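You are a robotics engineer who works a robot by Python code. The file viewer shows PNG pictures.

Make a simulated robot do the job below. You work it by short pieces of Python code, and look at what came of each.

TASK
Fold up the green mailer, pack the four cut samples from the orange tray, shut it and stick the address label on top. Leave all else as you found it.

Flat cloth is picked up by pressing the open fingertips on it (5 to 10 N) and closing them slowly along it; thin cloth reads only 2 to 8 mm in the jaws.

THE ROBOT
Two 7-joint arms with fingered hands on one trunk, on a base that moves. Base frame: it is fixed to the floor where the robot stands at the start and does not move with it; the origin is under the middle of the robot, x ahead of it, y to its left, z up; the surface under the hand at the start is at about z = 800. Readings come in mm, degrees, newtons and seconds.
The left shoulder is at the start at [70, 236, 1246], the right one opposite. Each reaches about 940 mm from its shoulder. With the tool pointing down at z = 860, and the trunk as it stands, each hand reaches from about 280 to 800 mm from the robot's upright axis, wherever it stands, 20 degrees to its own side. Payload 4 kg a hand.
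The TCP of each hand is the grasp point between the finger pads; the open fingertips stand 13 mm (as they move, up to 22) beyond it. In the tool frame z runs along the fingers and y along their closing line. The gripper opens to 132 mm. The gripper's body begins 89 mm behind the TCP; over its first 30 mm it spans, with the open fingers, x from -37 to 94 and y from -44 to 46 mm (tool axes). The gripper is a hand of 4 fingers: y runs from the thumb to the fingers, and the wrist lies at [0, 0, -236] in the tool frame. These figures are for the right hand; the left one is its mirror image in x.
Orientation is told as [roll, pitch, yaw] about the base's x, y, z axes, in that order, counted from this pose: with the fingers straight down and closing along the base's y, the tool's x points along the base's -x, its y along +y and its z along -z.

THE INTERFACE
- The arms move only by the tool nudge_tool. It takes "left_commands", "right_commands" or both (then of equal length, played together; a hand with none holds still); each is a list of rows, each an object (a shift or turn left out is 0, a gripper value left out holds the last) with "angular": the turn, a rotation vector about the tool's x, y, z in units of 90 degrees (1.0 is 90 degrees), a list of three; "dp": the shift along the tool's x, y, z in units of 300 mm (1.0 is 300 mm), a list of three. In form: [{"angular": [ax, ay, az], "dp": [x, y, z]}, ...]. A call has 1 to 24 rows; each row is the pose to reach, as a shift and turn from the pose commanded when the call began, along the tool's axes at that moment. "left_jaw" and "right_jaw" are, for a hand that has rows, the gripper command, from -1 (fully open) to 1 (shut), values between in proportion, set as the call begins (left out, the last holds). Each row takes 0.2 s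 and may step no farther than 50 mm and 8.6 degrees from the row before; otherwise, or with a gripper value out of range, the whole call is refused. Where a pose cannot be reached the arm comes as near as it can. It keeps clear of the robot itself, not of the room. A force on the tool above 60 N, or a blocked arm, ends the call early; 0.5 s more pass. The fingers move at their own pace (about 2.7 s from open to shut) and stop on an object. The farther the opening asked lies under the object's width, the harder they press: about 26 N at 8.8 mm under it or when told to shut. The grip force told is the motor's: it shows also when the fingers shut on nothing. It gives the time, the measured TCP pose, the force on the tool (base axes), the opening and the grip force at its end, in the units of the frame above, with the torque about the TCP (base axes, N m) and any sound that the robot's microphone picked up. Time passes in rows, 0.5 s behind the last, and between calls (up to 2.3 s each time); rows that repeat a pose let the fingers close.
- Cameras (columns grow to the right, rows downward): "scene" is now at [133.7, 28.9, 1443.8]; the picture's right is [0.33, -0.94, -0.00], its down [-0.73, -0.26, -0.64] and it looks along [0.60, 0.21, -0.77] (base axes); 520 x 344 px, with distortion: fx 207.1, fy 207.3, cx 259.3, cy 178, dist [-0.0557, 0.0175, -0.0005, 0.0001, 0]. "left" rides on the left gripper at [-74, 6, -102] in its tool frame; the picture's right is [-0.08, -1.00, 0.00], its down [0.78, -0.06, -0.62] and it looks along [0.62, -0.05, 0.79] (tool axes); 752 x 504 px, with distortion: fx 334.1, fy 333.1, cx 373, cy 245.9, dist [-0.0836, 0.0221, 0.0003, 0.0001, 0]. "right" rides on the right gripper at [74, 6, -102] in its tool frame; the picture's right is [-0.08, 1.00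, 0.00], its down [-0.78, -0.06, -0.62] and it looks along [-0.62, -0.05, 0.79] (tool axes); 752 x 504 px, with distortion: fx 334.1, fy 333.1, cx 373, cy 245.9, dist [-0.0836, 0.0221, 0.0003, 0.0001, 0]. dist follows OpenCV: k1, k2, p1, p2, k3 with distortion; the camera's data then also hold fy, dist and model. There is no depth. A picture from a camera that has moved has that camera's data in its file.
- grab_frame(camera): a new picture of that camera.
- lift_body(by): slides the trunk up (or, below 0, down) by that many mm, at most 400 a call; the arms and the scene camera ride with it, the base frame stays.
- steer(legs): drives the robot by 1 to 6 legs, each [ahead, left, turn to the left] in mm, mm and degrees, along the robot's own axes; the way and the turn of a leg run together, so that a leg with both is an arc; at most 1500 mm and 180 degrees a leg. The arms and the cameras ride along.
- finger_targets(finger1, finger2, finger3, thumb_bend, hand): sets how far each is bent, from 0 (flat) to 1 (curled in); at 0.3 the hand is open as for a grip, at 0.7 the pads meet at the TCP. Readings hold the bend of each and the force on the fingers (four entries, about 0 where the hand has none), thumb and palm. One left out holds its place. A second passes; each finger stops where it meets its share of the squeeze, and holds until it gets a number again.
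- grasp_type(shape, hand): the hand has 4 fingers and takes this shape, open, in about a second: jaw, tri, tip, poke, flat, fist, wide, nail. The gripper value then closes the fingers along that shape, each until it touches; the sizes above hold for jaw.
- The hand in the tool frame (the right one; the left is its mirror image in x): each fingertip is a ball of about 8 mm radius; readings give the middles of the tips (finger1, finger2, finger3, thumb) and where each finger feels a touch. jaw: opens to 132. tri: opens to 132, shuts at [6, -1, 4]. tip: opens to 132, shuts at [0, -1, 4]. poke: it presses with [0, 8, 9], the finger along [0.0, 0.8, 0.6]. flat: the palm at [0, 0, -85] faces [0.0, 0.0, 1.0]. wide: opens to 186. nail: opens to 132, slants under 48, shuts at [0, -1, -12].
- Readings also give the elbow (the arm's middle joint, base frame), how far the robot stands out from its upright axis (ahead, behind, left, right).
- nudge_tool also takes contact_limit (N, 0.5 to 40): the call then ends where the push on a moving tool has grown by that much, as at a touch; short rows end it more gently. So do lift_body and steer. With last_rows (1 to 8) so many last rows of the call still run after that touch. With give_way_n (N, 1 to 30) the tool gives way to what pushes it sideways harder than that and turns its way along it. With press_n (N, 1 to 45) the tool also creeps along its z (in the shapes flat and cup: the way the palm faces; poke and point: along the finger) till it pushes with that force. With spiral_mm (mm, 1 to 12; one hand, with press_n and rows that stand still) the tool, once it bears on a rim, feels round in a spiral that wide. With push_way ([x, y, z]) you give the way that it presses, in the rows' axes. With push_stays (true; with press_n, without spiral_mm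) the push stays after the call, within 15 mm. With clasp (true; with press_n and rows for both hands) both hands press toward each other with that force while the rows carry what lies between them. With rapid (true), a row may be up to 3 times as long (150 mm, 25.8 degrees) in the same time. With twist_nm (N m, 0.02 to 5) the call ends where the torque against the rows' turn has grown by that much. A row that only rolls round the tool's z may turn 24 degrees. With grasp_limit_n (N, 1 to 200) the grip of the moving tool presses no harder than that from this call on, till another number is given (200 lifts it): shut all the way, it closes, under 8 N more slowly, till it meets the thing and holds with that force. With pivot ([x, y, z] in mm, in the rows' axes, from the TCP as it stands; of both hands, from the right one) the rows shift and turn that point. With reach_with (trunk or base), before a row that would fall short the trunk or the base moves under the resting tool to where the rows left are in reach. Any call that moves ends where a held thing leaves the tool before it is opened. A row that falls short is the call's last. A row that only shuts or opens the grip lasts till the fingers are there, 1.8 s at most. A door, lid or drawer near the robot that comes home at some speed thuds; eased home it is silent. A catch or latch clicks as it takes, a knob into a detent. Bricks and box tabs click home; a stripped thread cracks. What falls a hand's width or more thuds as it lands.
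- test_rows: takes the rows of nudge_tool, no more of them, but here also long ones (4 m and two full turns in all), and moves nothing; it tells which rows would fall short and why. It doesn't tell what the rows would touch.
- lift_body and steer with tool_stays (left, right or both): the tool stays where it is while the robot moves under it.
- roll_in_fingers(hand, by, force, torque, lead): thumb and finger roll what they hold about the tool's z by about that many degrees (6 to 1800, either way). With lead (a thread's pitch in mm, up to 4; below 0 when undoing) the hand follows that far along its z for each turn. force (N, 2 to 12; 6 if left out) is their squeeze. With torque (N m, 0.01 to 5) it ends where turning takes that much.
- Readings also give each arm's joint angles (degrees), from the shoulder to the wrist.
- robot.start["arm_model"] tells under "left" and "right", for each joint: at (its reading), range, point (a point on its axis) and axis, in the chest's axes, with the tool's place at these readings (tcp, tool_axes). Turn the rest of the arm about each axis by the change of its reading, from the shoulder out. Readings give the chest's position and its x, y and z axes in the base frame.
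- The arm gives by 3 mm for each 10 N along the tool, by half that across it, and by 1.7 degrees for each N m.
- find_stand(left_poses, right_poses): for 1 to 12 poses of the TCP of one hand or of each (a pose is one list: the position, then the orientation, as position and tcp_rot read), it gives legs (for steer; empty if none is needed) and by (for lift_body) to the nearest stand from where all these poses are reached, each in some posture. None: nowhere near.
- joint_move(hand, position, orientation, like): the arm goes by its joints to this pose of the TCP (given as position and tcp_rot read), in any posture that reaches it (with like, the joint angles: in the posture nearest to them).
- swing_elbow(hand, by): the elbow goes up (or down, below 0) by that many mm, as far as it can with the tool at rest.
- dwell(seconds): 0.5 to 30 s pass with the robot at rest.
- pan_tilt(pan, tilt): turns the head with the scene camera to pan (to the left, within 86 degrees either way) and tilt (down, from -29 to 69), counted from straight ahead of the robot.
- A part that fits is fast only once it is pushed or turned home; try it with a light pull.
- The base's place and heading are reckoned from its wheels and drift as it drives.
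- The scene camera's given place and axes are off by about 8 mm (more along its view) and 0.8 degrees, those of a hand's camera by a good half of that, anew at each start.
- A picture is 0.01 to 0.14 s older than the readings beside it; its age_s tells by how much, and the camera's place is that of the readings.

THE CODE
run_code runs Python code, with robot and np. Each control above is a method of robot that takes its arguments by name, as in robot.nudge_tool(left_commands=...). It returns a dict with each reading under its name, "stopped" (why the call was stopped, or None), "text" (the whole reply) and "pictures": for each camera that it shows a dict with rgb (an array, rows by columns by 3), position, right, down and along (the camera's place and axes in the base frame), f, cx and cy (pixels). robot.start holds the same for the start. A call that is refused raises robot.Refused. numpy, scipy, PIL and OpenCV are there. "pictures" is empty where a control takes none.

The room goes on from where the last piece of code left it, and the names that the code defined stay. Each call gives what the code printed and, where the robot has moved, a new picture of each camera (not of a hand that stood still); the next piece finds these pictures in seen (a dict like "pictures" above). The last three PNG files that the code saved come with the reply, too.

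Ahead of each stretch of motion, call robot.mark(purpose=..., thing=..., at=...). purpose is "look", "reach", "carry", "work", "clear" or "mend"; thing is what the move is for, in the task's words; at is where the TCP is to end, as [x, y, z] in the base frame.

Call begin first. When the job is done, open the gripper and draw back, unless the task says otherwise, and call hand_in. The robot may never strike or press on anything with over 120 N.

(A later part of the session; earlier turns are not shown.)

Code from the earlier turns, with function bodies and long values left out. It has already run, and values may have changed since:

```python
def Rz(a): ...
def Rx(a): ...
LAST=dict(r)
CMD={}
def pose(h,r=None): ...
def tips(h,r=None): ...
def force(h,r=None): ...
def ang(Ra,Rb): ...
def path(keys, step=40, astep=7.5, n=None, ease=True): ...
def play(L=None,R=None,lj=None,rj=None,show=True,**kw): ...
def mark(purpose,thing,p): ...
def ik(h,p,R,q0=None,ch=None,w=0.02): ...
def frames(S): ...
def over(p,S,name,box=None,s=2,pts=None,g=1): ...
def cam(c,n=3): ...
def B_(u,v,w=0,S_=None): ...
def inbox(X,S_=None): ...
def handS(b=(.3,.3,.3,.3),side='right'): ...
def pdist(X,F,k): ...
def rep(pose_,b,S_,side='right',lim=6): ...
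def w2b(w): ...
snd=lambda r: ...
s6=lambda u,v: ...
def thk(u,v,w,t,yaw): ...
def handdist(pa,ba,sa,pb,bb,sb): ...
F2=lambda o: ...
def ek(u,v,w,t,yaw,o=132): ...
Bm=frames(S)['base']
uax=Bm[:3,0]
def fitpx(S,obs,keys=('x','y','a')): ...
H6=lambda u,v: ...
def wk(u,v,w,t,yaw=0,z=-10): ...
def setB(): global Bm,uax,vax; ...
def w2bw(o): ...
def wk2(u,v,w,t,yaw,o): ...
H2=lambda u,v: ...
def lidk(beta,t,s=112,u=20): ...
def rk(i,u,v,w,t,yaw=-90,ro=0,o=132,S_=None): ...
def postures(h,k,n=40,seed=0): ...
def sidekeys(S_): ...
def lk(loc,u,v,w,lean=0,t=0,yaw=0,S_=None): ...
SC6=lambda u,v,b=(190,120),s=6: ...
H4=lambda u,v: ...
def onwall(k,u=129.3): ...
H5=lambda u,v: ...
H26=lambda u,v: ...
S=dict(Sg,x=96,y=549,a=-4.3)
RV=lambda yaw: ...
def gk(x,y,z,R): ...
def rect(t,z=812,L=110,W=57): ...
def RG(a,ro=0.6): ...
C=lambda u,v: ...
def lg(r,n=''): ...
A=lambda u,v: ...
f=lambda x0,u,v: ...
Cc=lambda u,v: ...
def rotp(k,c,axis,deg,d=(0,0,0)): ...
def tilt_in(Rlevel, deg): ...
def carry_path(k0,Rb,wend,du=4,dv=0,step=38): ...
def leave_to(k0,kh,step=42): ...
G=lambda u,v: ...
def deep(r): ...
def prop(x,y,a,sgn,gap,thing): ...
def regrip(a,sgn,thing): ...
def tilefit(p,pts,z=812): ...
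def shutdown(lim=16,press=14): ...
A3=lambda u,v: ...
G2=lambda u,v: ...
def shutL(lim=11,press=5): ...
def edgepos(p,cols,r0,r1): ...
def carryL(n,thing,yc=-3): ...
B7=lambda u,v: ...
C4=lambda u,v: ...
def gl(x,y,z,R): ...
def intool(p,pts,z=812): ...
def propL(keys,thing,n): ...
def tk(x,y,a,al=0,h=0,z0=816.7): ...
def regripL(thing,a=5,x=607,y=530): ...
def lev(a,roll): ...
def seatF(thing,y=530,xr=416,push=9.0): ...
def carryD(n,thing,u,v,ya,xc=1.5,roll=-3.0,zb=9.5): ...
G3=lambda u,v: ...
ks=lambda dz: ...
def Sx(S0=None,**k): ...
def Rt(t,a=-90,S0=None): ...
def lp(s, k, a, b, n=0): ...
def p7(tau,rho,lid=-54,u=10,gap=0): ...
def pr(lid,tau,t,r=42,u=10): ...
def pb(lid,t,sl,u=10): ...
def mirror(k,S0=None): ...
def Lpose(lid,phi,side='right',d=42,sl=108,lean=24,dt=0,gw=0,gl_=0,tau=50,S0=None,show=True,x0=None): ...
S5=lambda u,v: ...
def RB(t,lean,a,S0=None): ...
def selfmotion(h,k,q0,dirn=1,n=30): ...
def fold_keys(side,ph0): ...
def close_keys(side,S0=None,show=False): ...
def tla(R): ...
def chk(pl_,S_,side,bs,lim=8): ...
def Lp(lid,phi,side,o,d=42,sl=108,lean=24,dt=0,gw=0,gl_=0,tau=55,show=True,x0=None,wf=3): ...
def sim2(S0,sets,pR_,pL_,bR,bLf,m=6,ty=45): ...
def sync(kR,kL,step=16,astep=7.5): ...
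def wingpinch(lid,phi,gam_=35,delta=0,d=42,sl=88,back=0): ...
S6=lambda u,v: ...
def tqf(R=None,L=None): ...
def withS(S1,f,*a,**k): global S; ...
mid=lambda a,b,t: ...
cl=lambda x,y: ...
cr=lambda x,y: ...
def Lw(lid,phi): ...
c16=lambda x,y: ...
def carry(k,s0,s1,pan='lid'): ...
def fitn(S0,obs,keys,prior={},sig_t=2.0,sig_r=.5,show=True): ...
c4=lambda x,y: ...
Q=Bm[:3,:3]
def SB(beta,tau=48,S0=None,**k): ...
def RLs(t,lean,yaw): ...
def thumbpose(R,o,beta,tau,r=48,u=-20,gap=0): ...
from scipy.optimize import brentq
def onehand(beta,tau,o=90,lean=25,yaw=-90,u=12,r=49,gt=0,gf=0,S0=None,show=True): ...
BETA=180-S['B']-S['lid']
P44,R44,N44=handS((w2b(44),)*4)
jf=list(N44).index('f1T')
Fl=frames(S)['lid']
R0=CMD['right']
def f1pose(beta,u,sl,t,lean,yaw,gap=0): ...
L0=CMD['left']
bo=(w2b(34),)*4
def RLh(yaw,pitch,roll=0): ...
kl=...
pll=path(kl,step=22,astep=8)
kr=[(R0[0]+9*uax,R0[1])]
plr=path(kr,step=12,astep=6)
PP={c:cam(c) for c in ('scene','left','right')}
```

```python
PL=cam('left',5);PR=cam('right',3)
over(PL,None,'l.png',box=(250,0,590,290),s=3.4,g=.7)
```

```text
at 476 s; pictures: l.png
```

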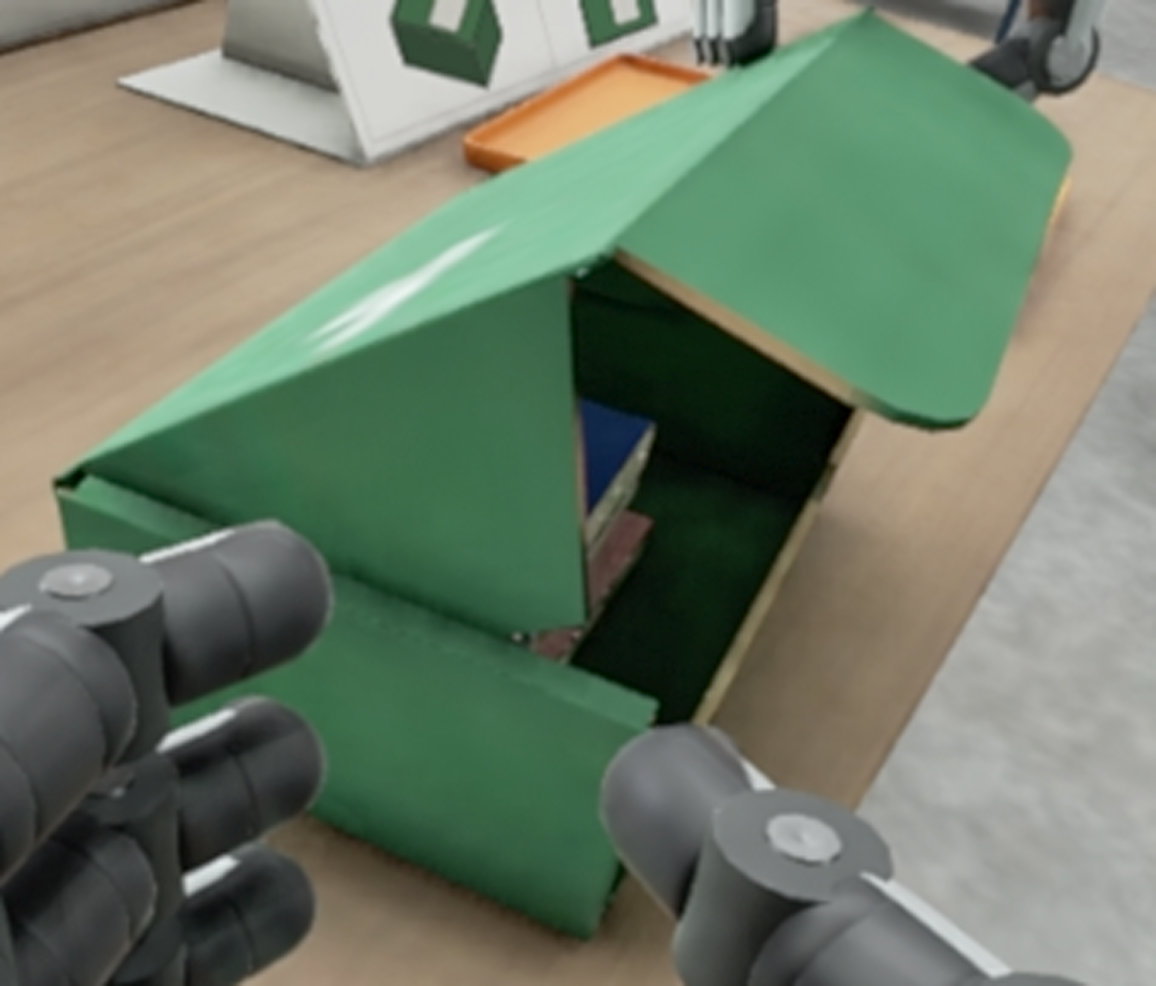

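```python
c34=lambda x,y:np.array([250+(x+.5)/3.4-.5,(y+.5)/3.4-.5])
obs=[(PL,'wL',(-174.5,273,-2),c34(584,624)),(PL,'lid',(108,304,-1),c34(870,10)),(PL,'tuck',(-103,304,-1),c34(615,257)),(PL,'tuck',(-103,357,-1),c34(853,400)),
(PL,'L',(-119,-78,-2),c34(588,938)),(PL,'B',(-116,153,-2),c34(55,482)),(PL,'wL',(-108,296,-2),c34(570,280)),
(PR,'lid',(108,304,-1),c16(605,366)),(PR,'F',(116,-151,-1),c16(336,294)),(PR,'R',(196,-78,-2),c16(353,312)),(PR,'tuck',(103,357,-2),c16(260,264))]
s1,cs=fitn(S,obs,['x','y','a','lid','F','tuck','B'])
print('beta',180-s1['B']-s1['lid'])
over(cs[0],s1,'l.png',box=(250,0,590,290),s=3,g=.7);over(cs[1],s1,'r.png',box=(80,0,580,300),s=2,g=.8)
Fl=frames(s1)['lid'];print(((tips('right')-Fl[:3,3])@Fl[:3,:3]).round(1), CMD['right'][0]-pose('right')[0])
```

```text
{'x': 83.9, 'y': 494.2, 'a': 5.4, 'lid': 58.7, 'F': 86.8, 'tuck': 50.2, 'B': 86.9} sd [1.7 1.9 0.4 1.  0.8 1.3 0.8] 
res [-0.8  0.3 -0.1  0.3 -0.4 -2.3  3.6  2.5 -0.2 -0.2  0.6 -0.3 -2.7 -0.3 -0.4 -0.3  0.1 -0.9 -0.3  0.5  0.4  1. ] 
cam [-2.3 -1.2  2.8  0.4 -0.1 -0.4  2.3  1.2 -1.2 -0.  -0.1  0.1]
beta 34.39999999999999
[[ 83.6 272.5  -8.6]
 [103.9 261.2  -9.6]
 [124.  250.6  -9.8]
 [122.9 290.8  41.2]] [ 2.1  0.8 -1.4]
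at 476 s; pictures: l.png, r.png
```

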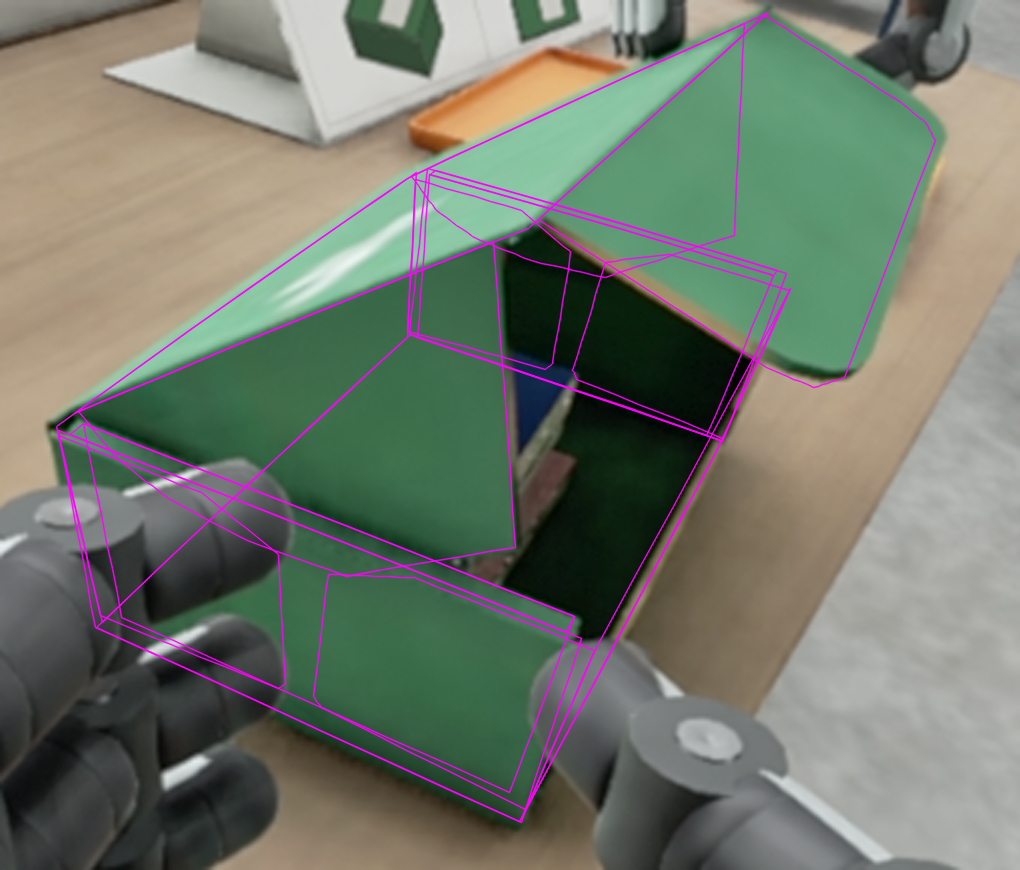

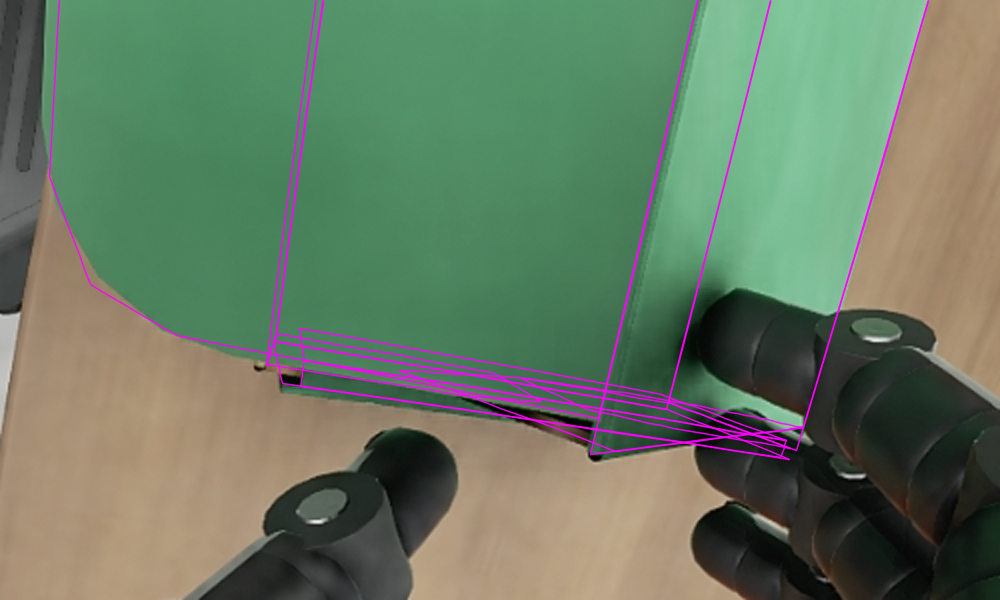

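```python
S.update(s1);S.update(B=86,tuck=49.5);S['lid']=180-86-34;setB();Q=Bm[:3,:3]
S83=Sx(B=83.5)
kw=dict(lean=24,yaw=-79)
K1=onehand(34,49.5,86,u=130,gt=13,gf=1,**kw)
K2=onehand(34,49.5,86,u=75,gt=11,gf=1,**kw)
K3=onehand(34,49.5,86,u=22,gt=2,gf=0,**kw)
kF=onehand(28,97,62,u=12,S0=S83,**kw)
def solve_bt(k,o,S0):
    b=(w2bw(o),)*4;P_,Rr,N=handS(b);X=k[0]+P_@k[1].T;th=np.array([n[:2]=='th' for n in N]);fi=np.array([n[0]=='f' for n in N])
    def g(be): F=frames(SB(be,50,S0));L=(X[fi]-F['lid'][:3,3])@F['lid'][:3,:3];return (-(L[:,2]+2)-Rr[fi]).min()
    be=brentq(g,-10,70);j=list(N).index('thT')
    def h(ta): F=frames(SB(be,ta,S0));L=(X[j]-F['tuck'][:3,3])@F['tuck'][:3,:3];return -(L[2]+2)-8.5
    ta=brentq(h,10,140);s=SB(be,ta,S0);F=frames(s);L=(X[j]-F['tuck'][:3,3])@F['tuck'][:3,:3]
    return round(be,1),round(ta,1),'r',round(L[1]-304),'tip',inbox(lp(s,'tuck',0,372,-1),S0).round()
for o in (86,78,70,62):
    print(o,solve_bt(kF,o,S83),solve_bt(kF,o,S))
pl=path([CMD['right'],K1,K2,K3,kF],step=20,astep=6)
print(len(pl),tqf(R=pl))
for i,k in enumerate(pl): print(i,inbox(k[0]).round(),rep(k,(w2bw(86),)*4,S,lim=6))
```

```text
34 49.5 tilt -15 f3 u,s [132. 100.] th [130. -96. 169.] | 
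34 49.5 tilt -14 f3 u,s [77. 99.] th [ 75. -95. 167.] | lid/f3T 1
34 49.5 tilt -11 f3 u,s [24. 94.] th [ 22. -93. 159.] | lid/f3T 0, tuck/thT 2
28 97 tilt 20 f3 u,s [18. 97.] th [ 12. -75. 104.] | lid/f2T 3, lid/f3T -0, tuck/thT -0, tuck/thd 5
86 (33.5, 94.5, 'r', 73, 'tip', array([ -0., -75., 100.])) (34.5, 97.6, 'r', 74, 'tip', array([ -0., -74., 101.]))
78 (31.6, 94.7, 'r', 65, 'tip', array([ -0., -75.,  94.])) (32.5, 98.1, 'r', 66, 'tip', array([ -0., -74.,  95.]))
70 (29.8, 95.5, 'r', 57, 'tip', array([ -0., -75.,  89.])) (30.6, 99.2, 'r', 58, 'tip', array([  0., -74.,  90.]))
62 (28.0, 97.0, 'r', 49, 'tip', array([ -0., -74.,  83.])) (28.8, 101.1, 'r', 50, 'tip', array([  0., -72.,  84.]))
21 every row is in reach
0 [118. -31. 139.] 
1 [120. -33. 144.] 
2 [121. -35. 149.] 
3 [122. -36. 153.] 
4 [123. -38. 157.] 
5 [123. -40. 161.] 
6 [123. -42. 163.] 
7 [123. -43. 164.] 
8 [116. -44. 164.] 
9 [ 95. -44. 164.] lid/f3T 1, wR/f3T 2
10 [ 71. -43. 163.] lid/f3T 1
11 [ 50. -42. 162.] lid/f3T 1
12 [ 28. -41. 160.] lid/f3T 1, tuck/thT 6
13 [ 15. -41. 157.] lid/f3T 0, lid/f3d 6, tuck/thT 2
14 [ 12. -40. 154.] lid/f3T 2, tuck/thT -5, tuck/thd 0
15 [ 10. -40. 150.] lid/f3T 4, tuck/thT -5, tuck/thd -8
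16 [  9. -40. 145.] lid/f3T 4, tuck/thT 3, tuck/thd -10, tuck/thm 4
17 [  8. -40. 140.] lid/f3T 4, tuck/thd -8, tuck/thm -5
18 [  7. -39. 135.] lid/f3T 3, tuck/thd 1, tuck/thm -9
19 [  7. -39. 130.] lid/f2T 5, lid/f3T 2, tuck/thm -10, tuck/thp 5
20 [  7. -39. 125.] lid/f1T 4, lid/f2T 3, lid/f3T 1, lid/f3d 5, tuck/thm -11, tuck/thp -3
at 476 s; pictures: scene
```

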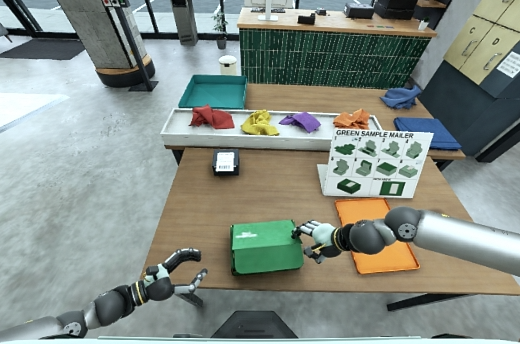

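```python
O=66;kw=dict(lean=24,yaw=-79)
S85=Sx(B=85);S84=Sx(B=84)
K1=onehand(34,49.5,O,u=131,gt=13,gf=1,r=50,**kw)
K2=onehand(34,49.5,O,u=75,gt=11,gf=1,r=50,**kw)
K3=onehand(34,49.5,O,u=18,gt=3,gf=1,r=50,**kw)
KS=[onehand(33.5,62,O,u=8,gf=1.5,r=50,**kw),onehand(32,80,O,u=8,gf=2,r=50,S0=S85,**kw),onehand(29.5,98,O,u=8,gf=2,r=50,S0=S84,**kw)]
pl1=path([CMD['right'],K1,K2,K3],step=24,astep=7);pl2=path([K3]+KS,step=9,astep=3.5)
print(len(pl1),len(pl2),tqf(R=pl1+pl2))
print(chk(pl1,S,'right',[(w2bw(O),)*4],lim=4))
mark('work','tuck flap',KS[-1][0])
r=play(R=pl1+pl2,rj=1-2*O/186)
PP={c:cam(c) for c in ('scene','left','right')}
S.update(SB(29.5,98,S84))
over(PP['left'],S,'l.png',box=(250,0,590,290),s=3,g=.7);over(PP['right'],S,'r.png',s=1.5,g=.8)
```

```text
34 49.5 tilt -9 f3 u,s [137. 120.] th [131. -97. 169.] | 
34 49.5 tilt -8 f3 u,s [ 81. 120.] th [ 75. -96. 167.] | lid/f3T 1
34 49.5 tilt -4 f3 u,s [ 24. 116.] th [ 18. -94. 159.] | lid/f3T 1, tuck/thT 3
33.5 62 tilt 4 f3 u,s [ 14. 112.] th [  8. -92. 144.] | lid/f3T 2, tuck/thT -0
32 80 tilt 13 f3 u,s [ 14. 106.] th [  8. -85. 125.] | lid/f3T 2, tuck/thT 0
29.5 98 tilt 19 f3 u,s [14. 94.] th [  8. -74. 107.] | lid/f2T 5, lid/f3T 2, tuck/thT -0, tuck/thd 5
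11 7 every row is in reach
[(6, 'lid/f3T 1, wR/f3T 2'), (7, 'lid/f3T 1'), (8, 'lid/f3T 1'), (9, 'lid/f3T 1'), (10, 'lid/f3T 1, tuck/thT 3')]
t 480.1 stopped: None
   left_touch [[-29.7, 36.9, -9.3], None, None, None]
   right_touch [[23.2, 37.9, 8.1], None, None, None]
   right joints allow a turn about the tool's z of [50.0, -310.0]
  left [-118.6  404.1  937.9] z [ 83.  52. -21.] y [-53.  85.  -0.] F [-0.9 -0.6 -0.2] M [-3. -2.  1.] w 33.8 g 0.1 ff [0.7, 0.0, 0.0, 0.0, 0.1, 0.0] q [-21.  71. -50. 115.  16.  28. 120.]
  right [ 88.  457.7 932.5] z [-44.  26. -86.] y [-26.  88.  40.] F [0.4 1.5 4. ] M [ 7. 10. -1.] w 66.8 g 0.1 ff [3.5, 0.0, 0.1, 0.0, 0.1, 0.1] q [ 48.  47. -84. 129. -48. -42. 123.]
at 480 s; pictures: scene, right, l.png, r.png
```

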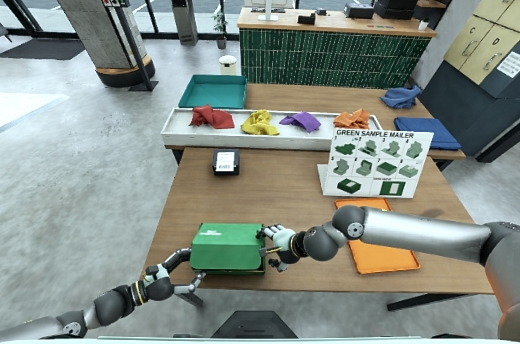

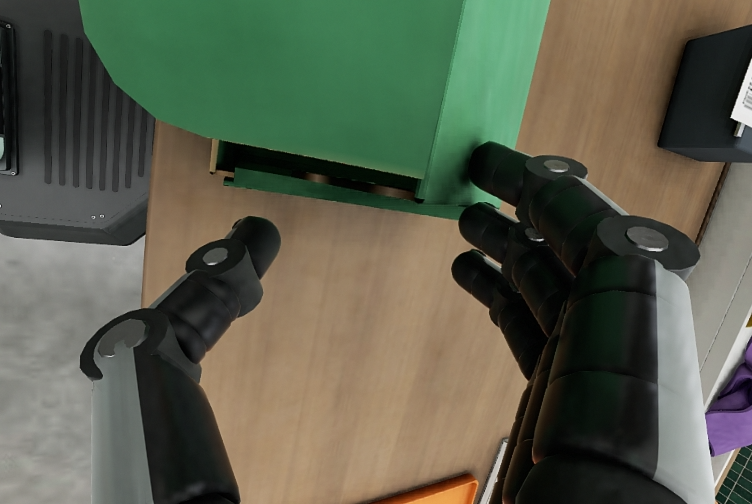

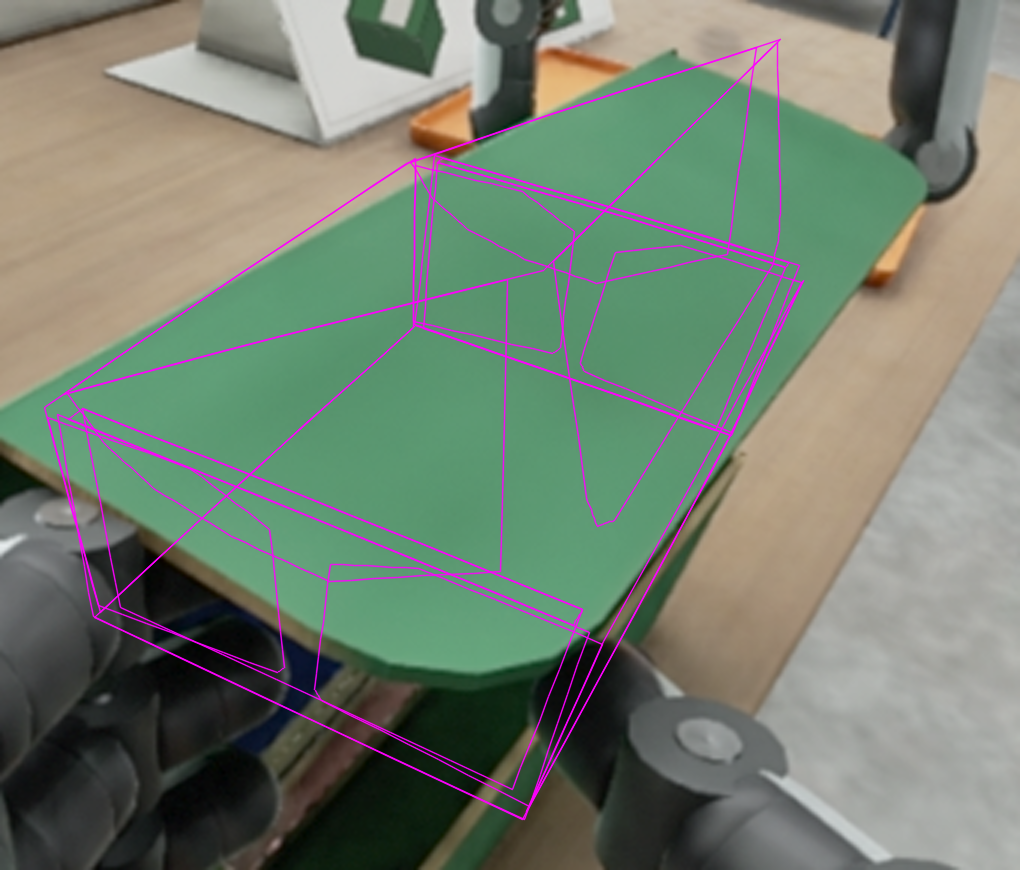

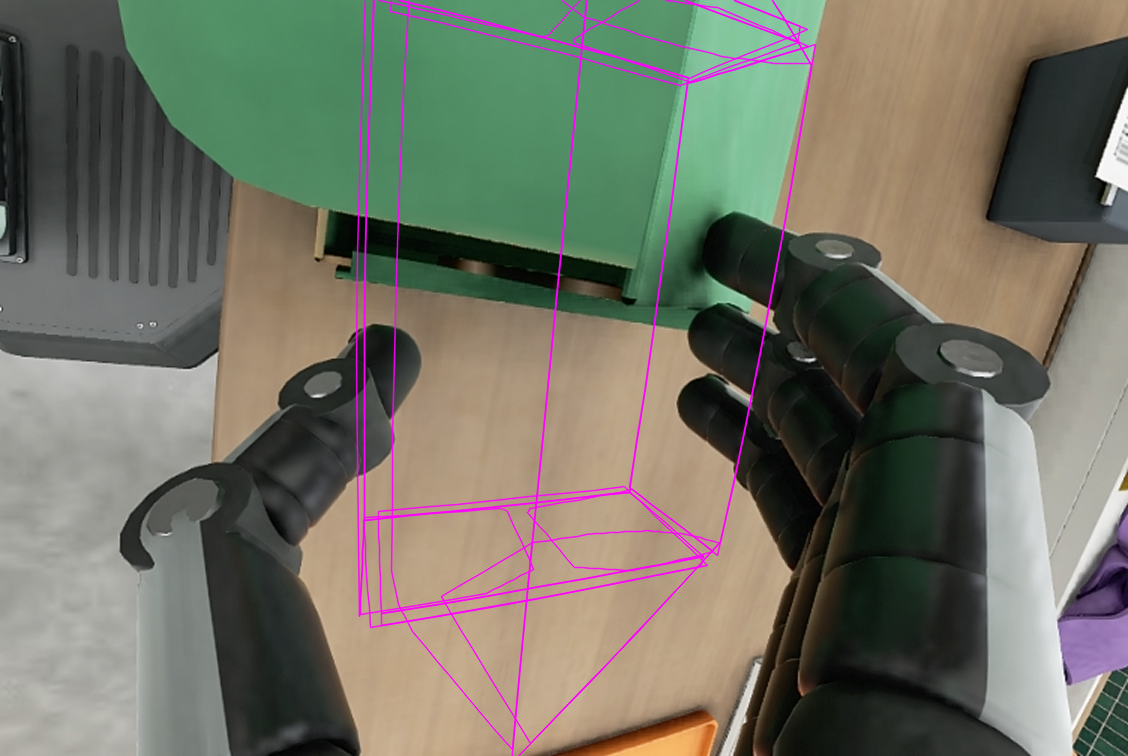

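```python
PL=cam('left',5);PR=cam('right',4);PS=cam('scene',6)
over(PL,None,'l.png',s=1.8,g=.6);over(PS,None,'s.png',box=(160,200,300,310),s=8,g=.7);over(PR,None,'r.png',box=(80,0,600,300),s=2.2,g=.7)
```

```text
at 480 s; pictures: l.png, s.png, r.png
```

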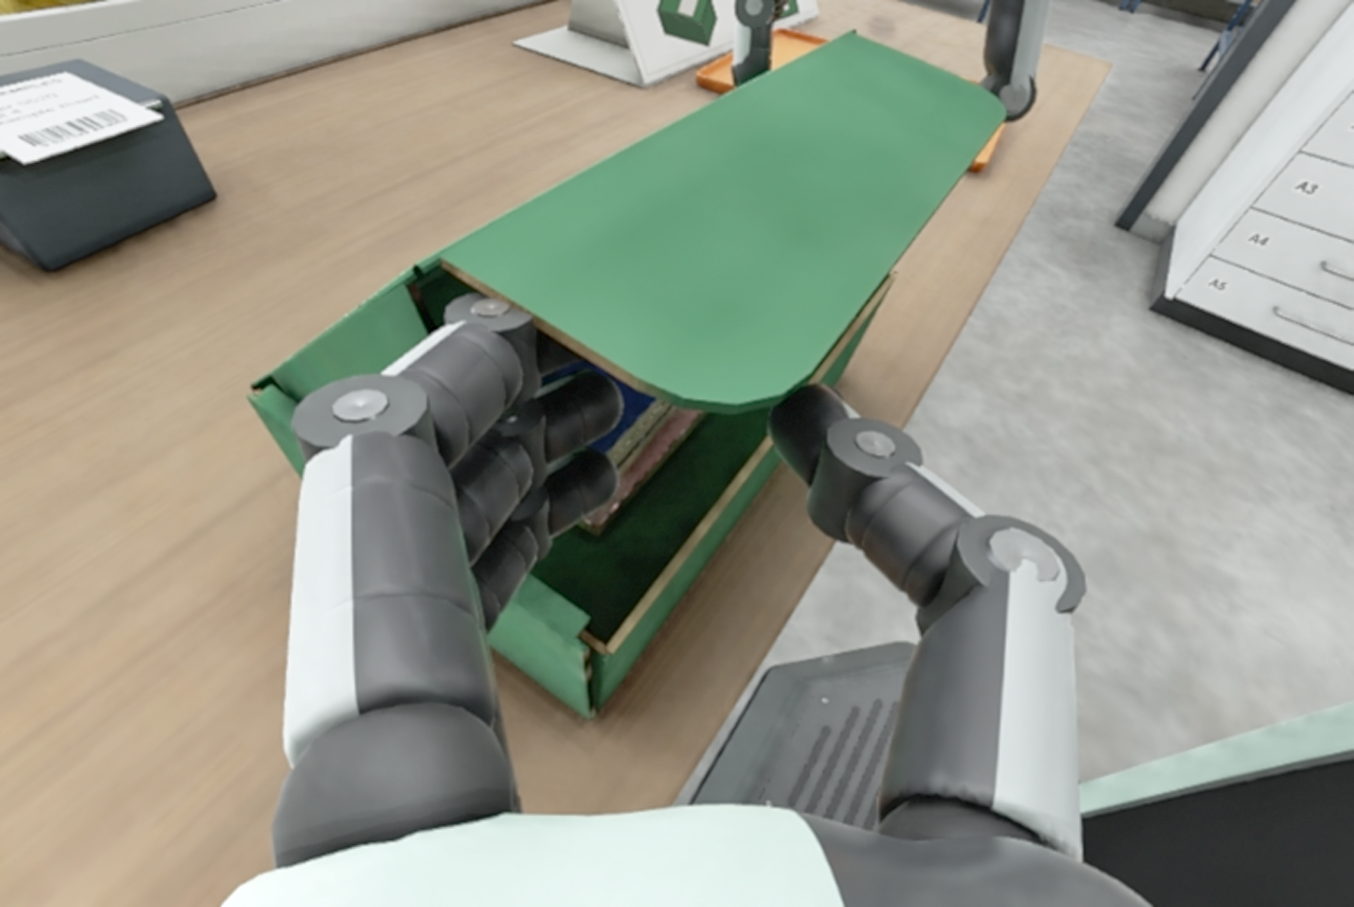

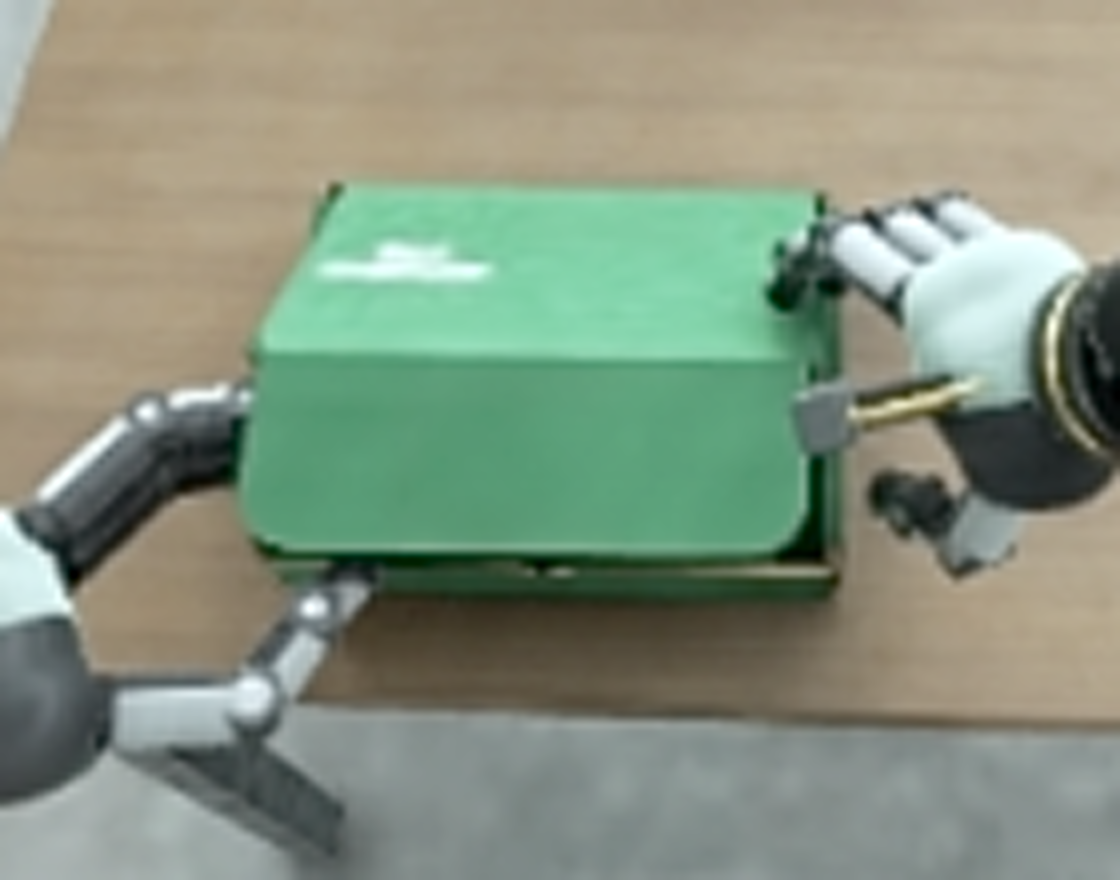

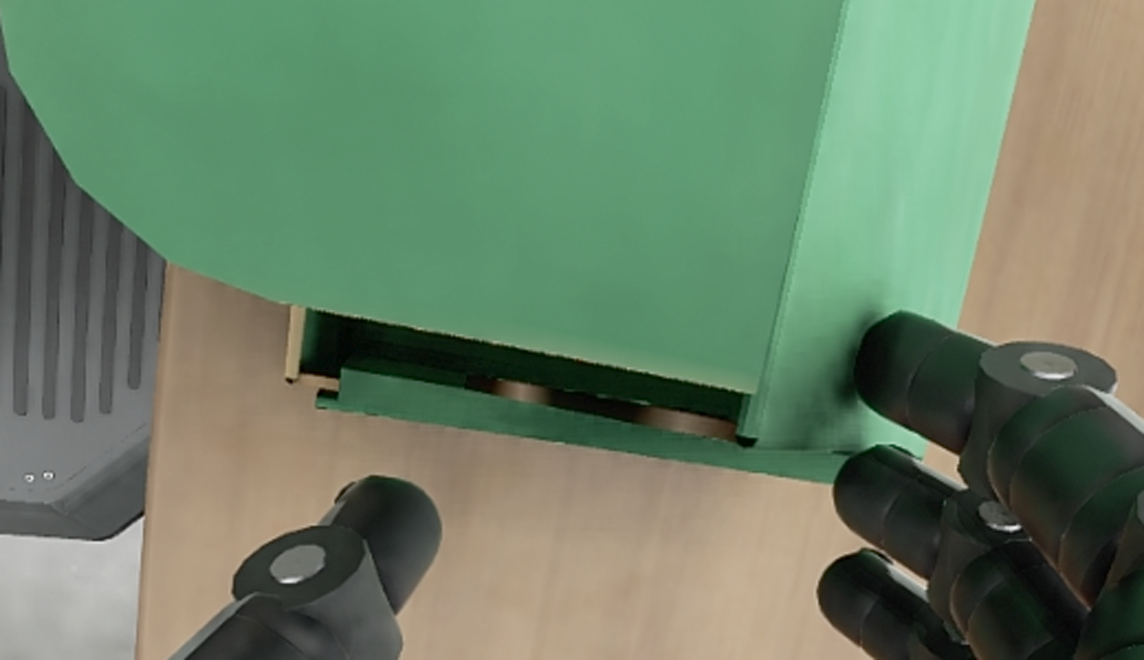

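```python
c18=lambda x,y:np.array([(x+.5)/1.8-.5,(y+.5)/1.8-.5]);c22=lambda x,y:np.array([80+(x+.5)/2.2-.5,(y+.5)/2.2-.5])
obs=[(PL,'lid',(-108,304,-1),c18(418,269)),(PL,'tuck',(-103,305,-1),c18(445,263)),(PL,'lid',(108,304,-1),c18(855,33)),(PL,'F',(-116,-151,-1),c18(607,652)),(PL,'L',(-119,-78,-2),c18(592,717)),(PL,'F',(116,-151,-1),c18(893,272)),(PL,'B',(-116,153,-2),c18(254,387)),
(PR,'lid',(108,304,-1),c22(747,440)),(PR,'F',(116,-151,-1),c22(292,380)),(PR,'R',(196,-78,-2),c22(316,407)),(PR,'tuck',(103,353,-2),c22(283,303)),(PL,'tuck',(-103,353,-1),c18(640,388))]
s1,cs=fitn(Sx(x=-30,a=0,tuck=40),obs,['x','y','a','lid','F','tuck','B'])
print('beta',180-s1['B']-s1['lid'])
over(cs[0],s1,'l.png',box=(120,0,620,420),s=2.2,g=.7);over(cs[1],s1,'r.png',box=(80,0,600,300),s=2,g=.8);over(PS,s1,'s.png',box=(160,200,300,310),s=7,g=.7)
Fl=frames(s1)['lid'];print(((tips('right')-Fl[:3,3])@Fl[:3,:3]).round(1))
print('L',rep(pose('left'),(w2b(34),)*4,s1,'left',lim=10));print('R',rep(pose('right'),(w2bw(66),)*4,s1,lim=10))
p,R=pose('left');X=p+R@np.array([-29.7,36.9,-9.3]);print('touch',inbox(X,s1),{k:((X-frames(s1)[k][:3,3])@frames(s1)[k][:3,:3]).round() for k in('tuck','wL')})
```

```text
{'x': -36.9, 'y': 486.9, 'a': -0.3, 'lid': 55.6, 'F': 86.3, 'tuck': 45.8, 'B': 85.3} sd [1.6 1.8 0.4 1.  0.7 1.9 0.8] 
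res [-0.2  0.4 -0.3 -0.4 -1.1 -0.4  0.4 -0.9 -0.1  1.5  0.8  0.7 -0.1 -1.5  0.6  0.3  0.5 -0.2  0.5  0.4 -1.2 -0.3  0.7  0.5] 
cam [-0.5 -0.3  3.3  0.4  0.1 -0.1  0.5  0.3  2.2  0.6 -0.1  0. ]
beta 39.1
[[ 91.2 263.9  -5.5]
 [112.3 252.6  -5.7]
 [132.  241.2  -4.4]
 [135.5 290.4  67.7]]
L tuck/f1T 3, tuck/f1d -1, tuck/f1m 6, wL/f2d 7, wL/f3d 3
R lid/f1T -6, lid/f1d -1, lid/f2T -4, lid/f2d 1, wR/f1T 8, wR/f1d 7, wR/f2T -4, wR/f2d 1
touch [-103.5  -53.6  166.2] {'tuck': array([-104.,  324.,    2.]), 'wL': array([-124.,  317.,    5.])}
at 480 s; pictures: l.png, r.png, s.png
```

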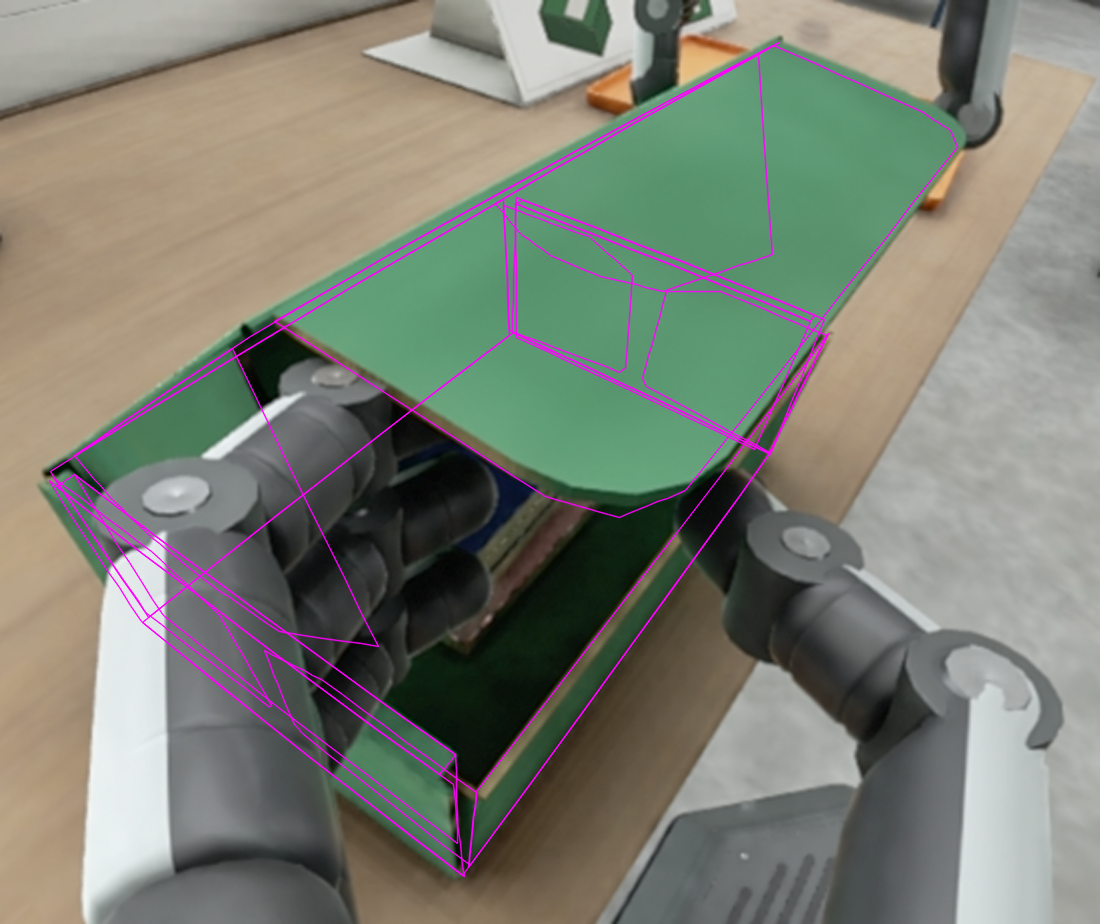

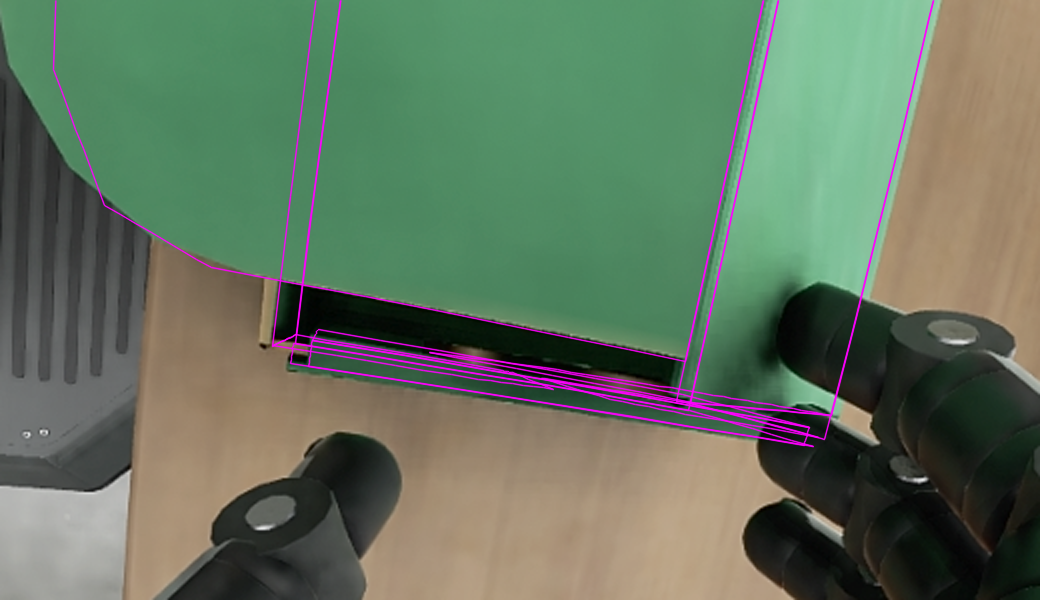

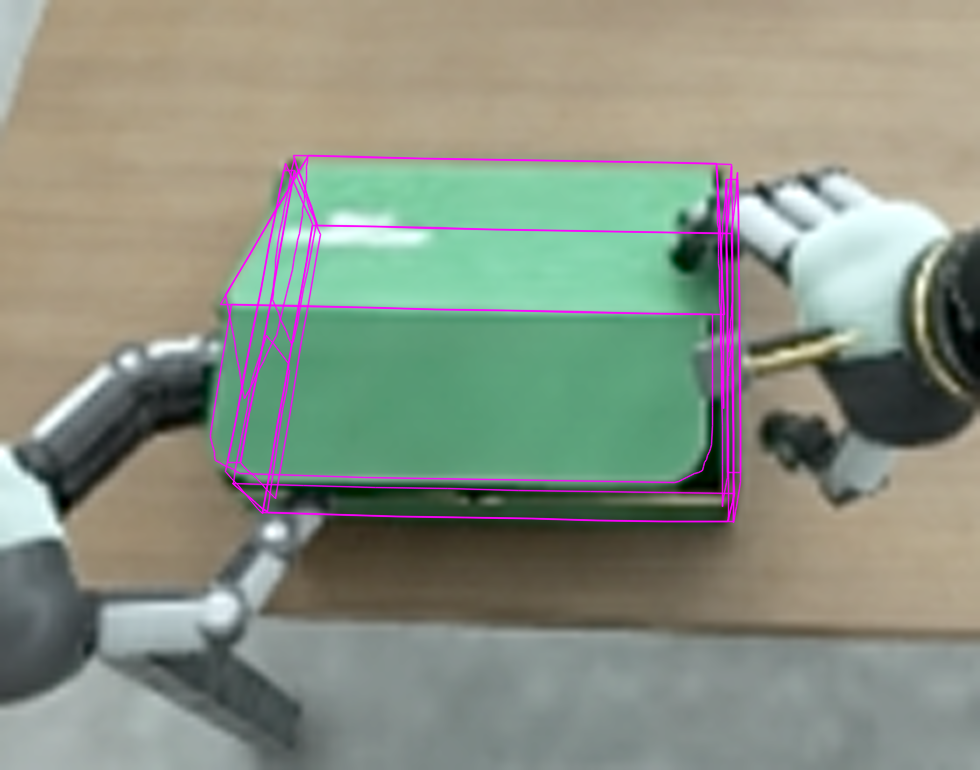

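```python
s2,cs=fitn(s1,obs,['x','y','a','lid','F','tuck','B','z'],prior={'z':(802,2)})
S.update(s2);setB();Q=Bm[:3,:3];BETA=180-S['B']-S['lid'];print(BETA)
Fl=frames(S)['lid'];print(((tips('right')-Fl[:3,3])@Fl[:3,:3]).round(1),CMD['right'][0]-pose('right')[0],CMD['left'][0]-pose('left')[0])
S84=Sx(B=84)
ST=[(37,47,50),(35,65,50),(32,82,50),(29,97,50),(21,97,45)]
FS=[(SB(b,t,S84),frames(SB(b,t,S84)),r) for b,t,r in ST]
def evalL(x,o,tip,uc=-40):
    R=RLh(*x);P_,Rr,N=handS((w2b(o),)*4,'left');j=list(N).index(tip);m=np.array([n!=tip for n in N]);lim=np.where(N==tip[:2]+'d',2.5,7.)
    worst=99;ks=[]
    for s,F,r in FS:
        k=(lp(s,'tuck',uc,304+r,-9.5)-R@P_[j],R);X=k[0]+P_@R.T;ks.append(k)
        for pn in('tuck','lid','F','Ls','wL'):
            d=pdist(X,F[pn],pn)-Rr-lim
            worst=min(worst,(d[m] if pn=='tuck' else d).min())
    return worst,ks
Rn=CMD['left'][1];res=[]
for tip,os_ in(('thT',(34,60,90)),('f3T',(34,70)),('f1T',(34,70))):
  for o in os_:
    for yw in range(10,81,14):
      for pi in range(0,61,12):
        for ro in range(-120,121,20):
            w,ks=evalL((yw,pi,ro),o,tip)
            if w>-.5:
                wr=[np.linalg.norm(k[0]-236*k[1][:,2]-[-186,156,1376]) for k in ks]
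                if min(wr)>345: res.append((round(ang(Rn,ks[0][1])),tip,o,yw,pi,ro,round(w,1),round(min(wr))))
res.sort();print(len(res));[print(r) for r in res[:25]]
```

```text
{'x': -37.0, 'y': 486.4, 'a': -0.3, 'lid': 55.2, 'F': 86.3, 'tuck': 45.6, 'B': 85.4, 'z': 799.5} sd [1.6 1.8 0.4 1.  0.7 1.9 0.8 1.4] 
res [-0.2  0.5 -0.3 -0.3 -1.2 -0.7  0.4 -0.8 -0.1  1.2  0.6  1.   0.2 -1.4  0.2  0.2  0.6 -0.2  0.4  0.3 -0.9 -0.1  0.7  0.4] 
cam [-0.4 -0.2  1.6  0.2  0.2 -0.1  0.4  0.2  0.9  0.5 -0.   0. ]
39.39999999999999
[[ 91.3 265.3  -7.7]
 [112.4 254.1  -7.8]
 [132.1 242.7  -6.6]
 [135.6 291.5  65.7]] [ 1.6  0.7 -2.4] [ 2.6 -0.7 -0.4]
38
(39, 'f3T', 70, 52, 12, 40, np.float64(-0.4), 377)
(40, 'f3T', 70, 38, 12, 40, np.float64(-0.3), 370)
(45, 'f3T', 70, 24, 12, 40, np.float64(-0.3), 373)
(59, 'f3T', 34, 38, 12, 60, np.float64(-0.3), 371)
(59, 'f3T', 70, 38, 12, 60, np.float64(-0.3), 385)
(59, 'f3T', 70, 52, 12, 60, np.float64(-0.3), 394)
(60, 'f3T', 70, 52, 24, 60, np.float64(-0.3), 345)
(61, 'f3T', 34, 24, 12, 60, np.float64(-0.3), 372)
(61, 'f3T', 70, 24, 12, 60, np.float64(-0.3), 387)
(62, 'f3T', 34, 38, 0, 60, np.float64(-0.3), 421)
(79, 'f3T', 34, 52, 12, 80, np.float64(-0.3), 393)
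(79, 'f3T', 70, 52, 12, 80, np.float64(-0.3), 408)
(79, 'f3T', 70, 52, 24, 80, np.float64(-0.5), 359)
(80, 'f3T', 34, 52, 0, 80, np.float64(-0.3), 442)
(95, 'thT', 90, 24, 24, -80, np.float64(-0.3), 361)
(99, 'thT', 90, 66, 36, -100, np.float64(-0.4), 356)
(102, 'thT', 90, 52, 24, -100, np.float64(-0.3), 379)
(103, 'thT', 60, 10, 24, -80, np.float64(-0.3), 353)
(103, 'thT', 90, 10, 24, -80, np.float64(-0.3), 365)
(107, 'thT', 90, 38, 24, -100, np.float64(-0.3), 365)
(114, 'thT', 60, 24, 24, -100, np.float64(-0.3), 349)
(114, 'thT', 90, 24, 24, -100, np.float64(-0.3), 361)
(116, 'thT', 90, 10, 12, -100, np.float64(-0.3), 418)
(121, 'thT', 60, 10, 24, -100, np.float64(-0.3), 355)
(121, 'thT', 60, 52, 12, -120, np.float64(-0.3), 408)
at 480 s; pictures: none, as the robot has not moved
```

```python
S.update(z=800.);setB();S84=Sx(B=84)
ST=[(34,47,50),(33,65,50),(31.5,82,50),(29.5,98,50),(21,98,45)]
FS=[(SB(b,t,S84),frames(SB(b,t,S84)),r) for b,t,r in ST]
def evalL2(x,o,tip='thT',uc=-40):
    R=RLh(*x);P_,Rr,N=handS((w2b(o),)*4,'left');j=list(N).index(tip);m=np.array([n not in(tip,'thd') for n in N]);md=N=='thd'
    w1=w2=99;ks=[]
    for s,F,r in FS:
        k=(lp(s,'tuck',uc,304+r,-9.5)-R@P_[j],R);X=k[0]+P_@R.T;ks.append(k)
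        for pn in('tuck','lid','F','Ls','wL'):
            d=pdist(X,F[pn],pn)-Rr
            if pn=='tuck': w1=min(w1,d[m].min());w2=min(w2,d[md].min())
            else: w1=min(w1,d.min())
    return w1,w2,ks
res=[]
for o in (70,85,100):
    for yw in range(25,71,9):
      for pi in range(15,41,5):
        for ro in range(-110,-69,10):
            w1,w2,ks=evalL2((yw,pi,ro),o)
            wr=min(np.linalg.norm(k[0]-236*k[1][:,2]-[-186,156,1376]) for k in ks)
            if w1>6 and w2>2.5 and wr>360: res.append((round(ang(Rn,ks[0][1])),o,yw,pi,ro,round(w1,1),round(w2,1),round(wr)))
res.sort();[print(*r) for r in res[:30]]
```

```text
95 100 25 25 -80 6.7 3.6 370
96 100 43 25 -90 6.1 3.4 379
98 100 34 20 -90 6.2 3.0 394
99 100 61 25 -100 6.7 2.8 399
100 85 34 25 -90 6.7 4.2 367
100 100 34 25 -90 6.7 3.5 373
100 100 61 30 -100 6.7 2.7 379
102 85 25 20 -90 6.7 3.8 385
102 85 52 25 -100 6.7 3.2 380
102 100 25 20 -90 6.7 3.1 391
102 100 52 20 -100 6.7 2.7 406
102 100 52 25 -100 6.7 3.2 386
103 85 52 30 -100 6.7 3.1 360
103 100 52 30 -100 6.7 3.5 366
104 85 25 25 -90 6.7 4.3 364
104 100 25 25 -90 6.7 3.6 370
105 70 43 25 -100 6.7 3.5 365
105 85 43 20 -100 6.7 3.5 391
105 85 43 25 -100 6.7 3.9 371
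105 100 43 20 -100 6.7 2.9 397
105 100 43 25 -100 6.7 3.4 376
108 70 34 20 -100 6.2 4.2 379
108 85 34 20 -100 6.7 3.7 386
108 100 34 20 -100 6.7 3.0 392
109 85 34 25 -100 6.7 4.1 365
109 100 34 25 -100 6.7 3.5 371
109 100 61 25 -110 6.7 2.7 393
109 100 61 30 -110 6.7 2.7 373
110 85 25 15 -100 6.7 3.3 405
110 100 25 15 -100 6.2 2.6 412
at 480 s; pictures: none, as the robot has not moved
```

```python
OLf=85;bL85=(w2b(OLf),)*4;RLt=RLh(43,25,-97);P85,R85,N85=handS(bL85,'left');jt=list(N85).index('thT')
def Lth(beta,tau,r=50,gap=0,uc=-40,S0=None): return (lp(SB(beta,tau,S0 or S84),'tuck',uc,304+r,-(9.5+gap))-RLt@P85[jt],RLt)
P66,R66,N66=handS((w2bw(66),)*4);R0=CMD['right'];f1now=R0[0]+R0[1]@P66[jf];SN=dict(S)
def Rf1(beta,t,lean,yaw,S0=None):
    p=carry((f1now,np.eye(3)),SN,SB(beta,48,S0 or SN))[0];R=RB(t,lean,yaw);return (p-R@P66[jf],R)
print('orientation now vs RB',ang(R0[1],RB(19,24,-73)),ang(R0[1],RB(19,24,-79)),(Q.T@R0[1]).round(2))
from scipy.optimize import least_squares
x=least_squares(lambda x:(RB(*x)-R0[1]).ravel(),[19,24,-75]).x;print(x)
for be,t,le,yw in ((34,22,20,-71),(29.5,25,19,-71),(21,29,16,-71)):
    k=Rf1(be,t,le,yw);Fl=frames(SB(be))['lid'];print(be,(((k[0]+P66[[list(N66).index(n) for n in('f1T','f2T','f3T','thT')]]@k[1].T)-Fl[:3,3])@Fl[:3,:3]).round().tolist(),rep(k,(w2bw(66),)*4,SB(be,98),lim=8))
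L0=CMD['left']
La=(L0[0]-52*L0[1][:,2]+[-6,-6,-14],L0[1])
pa=path([L0,La],step=18);print(len(pa),[rep(k,(w2b(34),)*4,S,'left',lim=8) for k in pa])
Lc=Lth(34,47,gap=26,uc=-85);Ld=Lth(34,47,gap=5,uc=-42)
Lb=(B_(-172,-118,172),mid(La,Lc,.45)[1])
pb=path([La,Lb,Lc,Ld],step=30,astep=8)
print(len(pb),tqf(L=pa+pb));print(chk(pb,S,'left',[bL85],lim=10),chk(pb,SB(34,47),'left',[bL85],lim=10))
print(handdist(Lth(34,47),bL85,'left',Rf1(34,22,20,-71),(w2bw(66),)*4,'right'))
```

```text
orientation now vs RB 3.239341857886932 5.704327720247222 [[-0.9 -0.3 -0.4]
 [-0.4  0.9  0.2]
 [ 0.3  0.4 -0.9]]
[ 16.3  25.7 -73. ]
34 [[94.0, 263.0, -5.0], [114.0, 253.0, -7.0], [135.0, 243.0, -9.0], [140.0, 290.0, 65.0]] lid/f1T -5, lid/f1d -1, lid/f2T -1, lid/f2d 4, wR/f1T 7, wR/f1d 7, wR/f2T -1, wR/f2d 4
29.5 [[94.0, 263.0, -5.0], [114.0, 253.0, -7.0], [135.0, 243.0, -9.0], [141.0, 293.0, 63.0]] lid/f1T -5, lid/f1d -1, lid/f2T -1, lid/f2d 4, wR/f1T 7, wR/f1d 7, wR/f2T -1, wR/f2d 4
21 [[94.0, 263.0, -5.0], [115.0, 254.0, -7.0], [136.0, 245.0, -9.0], [141.0, 300.0, 59.0]] lid/f1T -5, lid/f1d -0, lid/f2T -1, lid/f2d 4, wR/f1T 7, wR/f1d 8, wR/f2T -1, wR/f2d 4
4 ['tuck/f1T 1, tuck/f1d -1', 'tuck/f1T 2, tuck/f1d 6', '', '']
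16 left hand would fall short: row 16, 17, 18, 19, 20 (row 16: joint 5, 7 at its end (1 is at the shoulder); short by 9.0 mm and 5.0 degrees; another posture of the arm reaches the last pose; with reach_with the robot looks for a place from which the rows are in reach)
[(13, 'tuck/thT 8'), (14, 'tuck/thT -2, tuck/thd 2'), (15, 'tuck/thT -7, tuck/thd -8, tuck/thm 8')] [(15, 'tuck/thT 4, tuck/thd 8')]
(124, np.str_('thT'), np.str_('cam'))
at 480 s; pictures: scene
```

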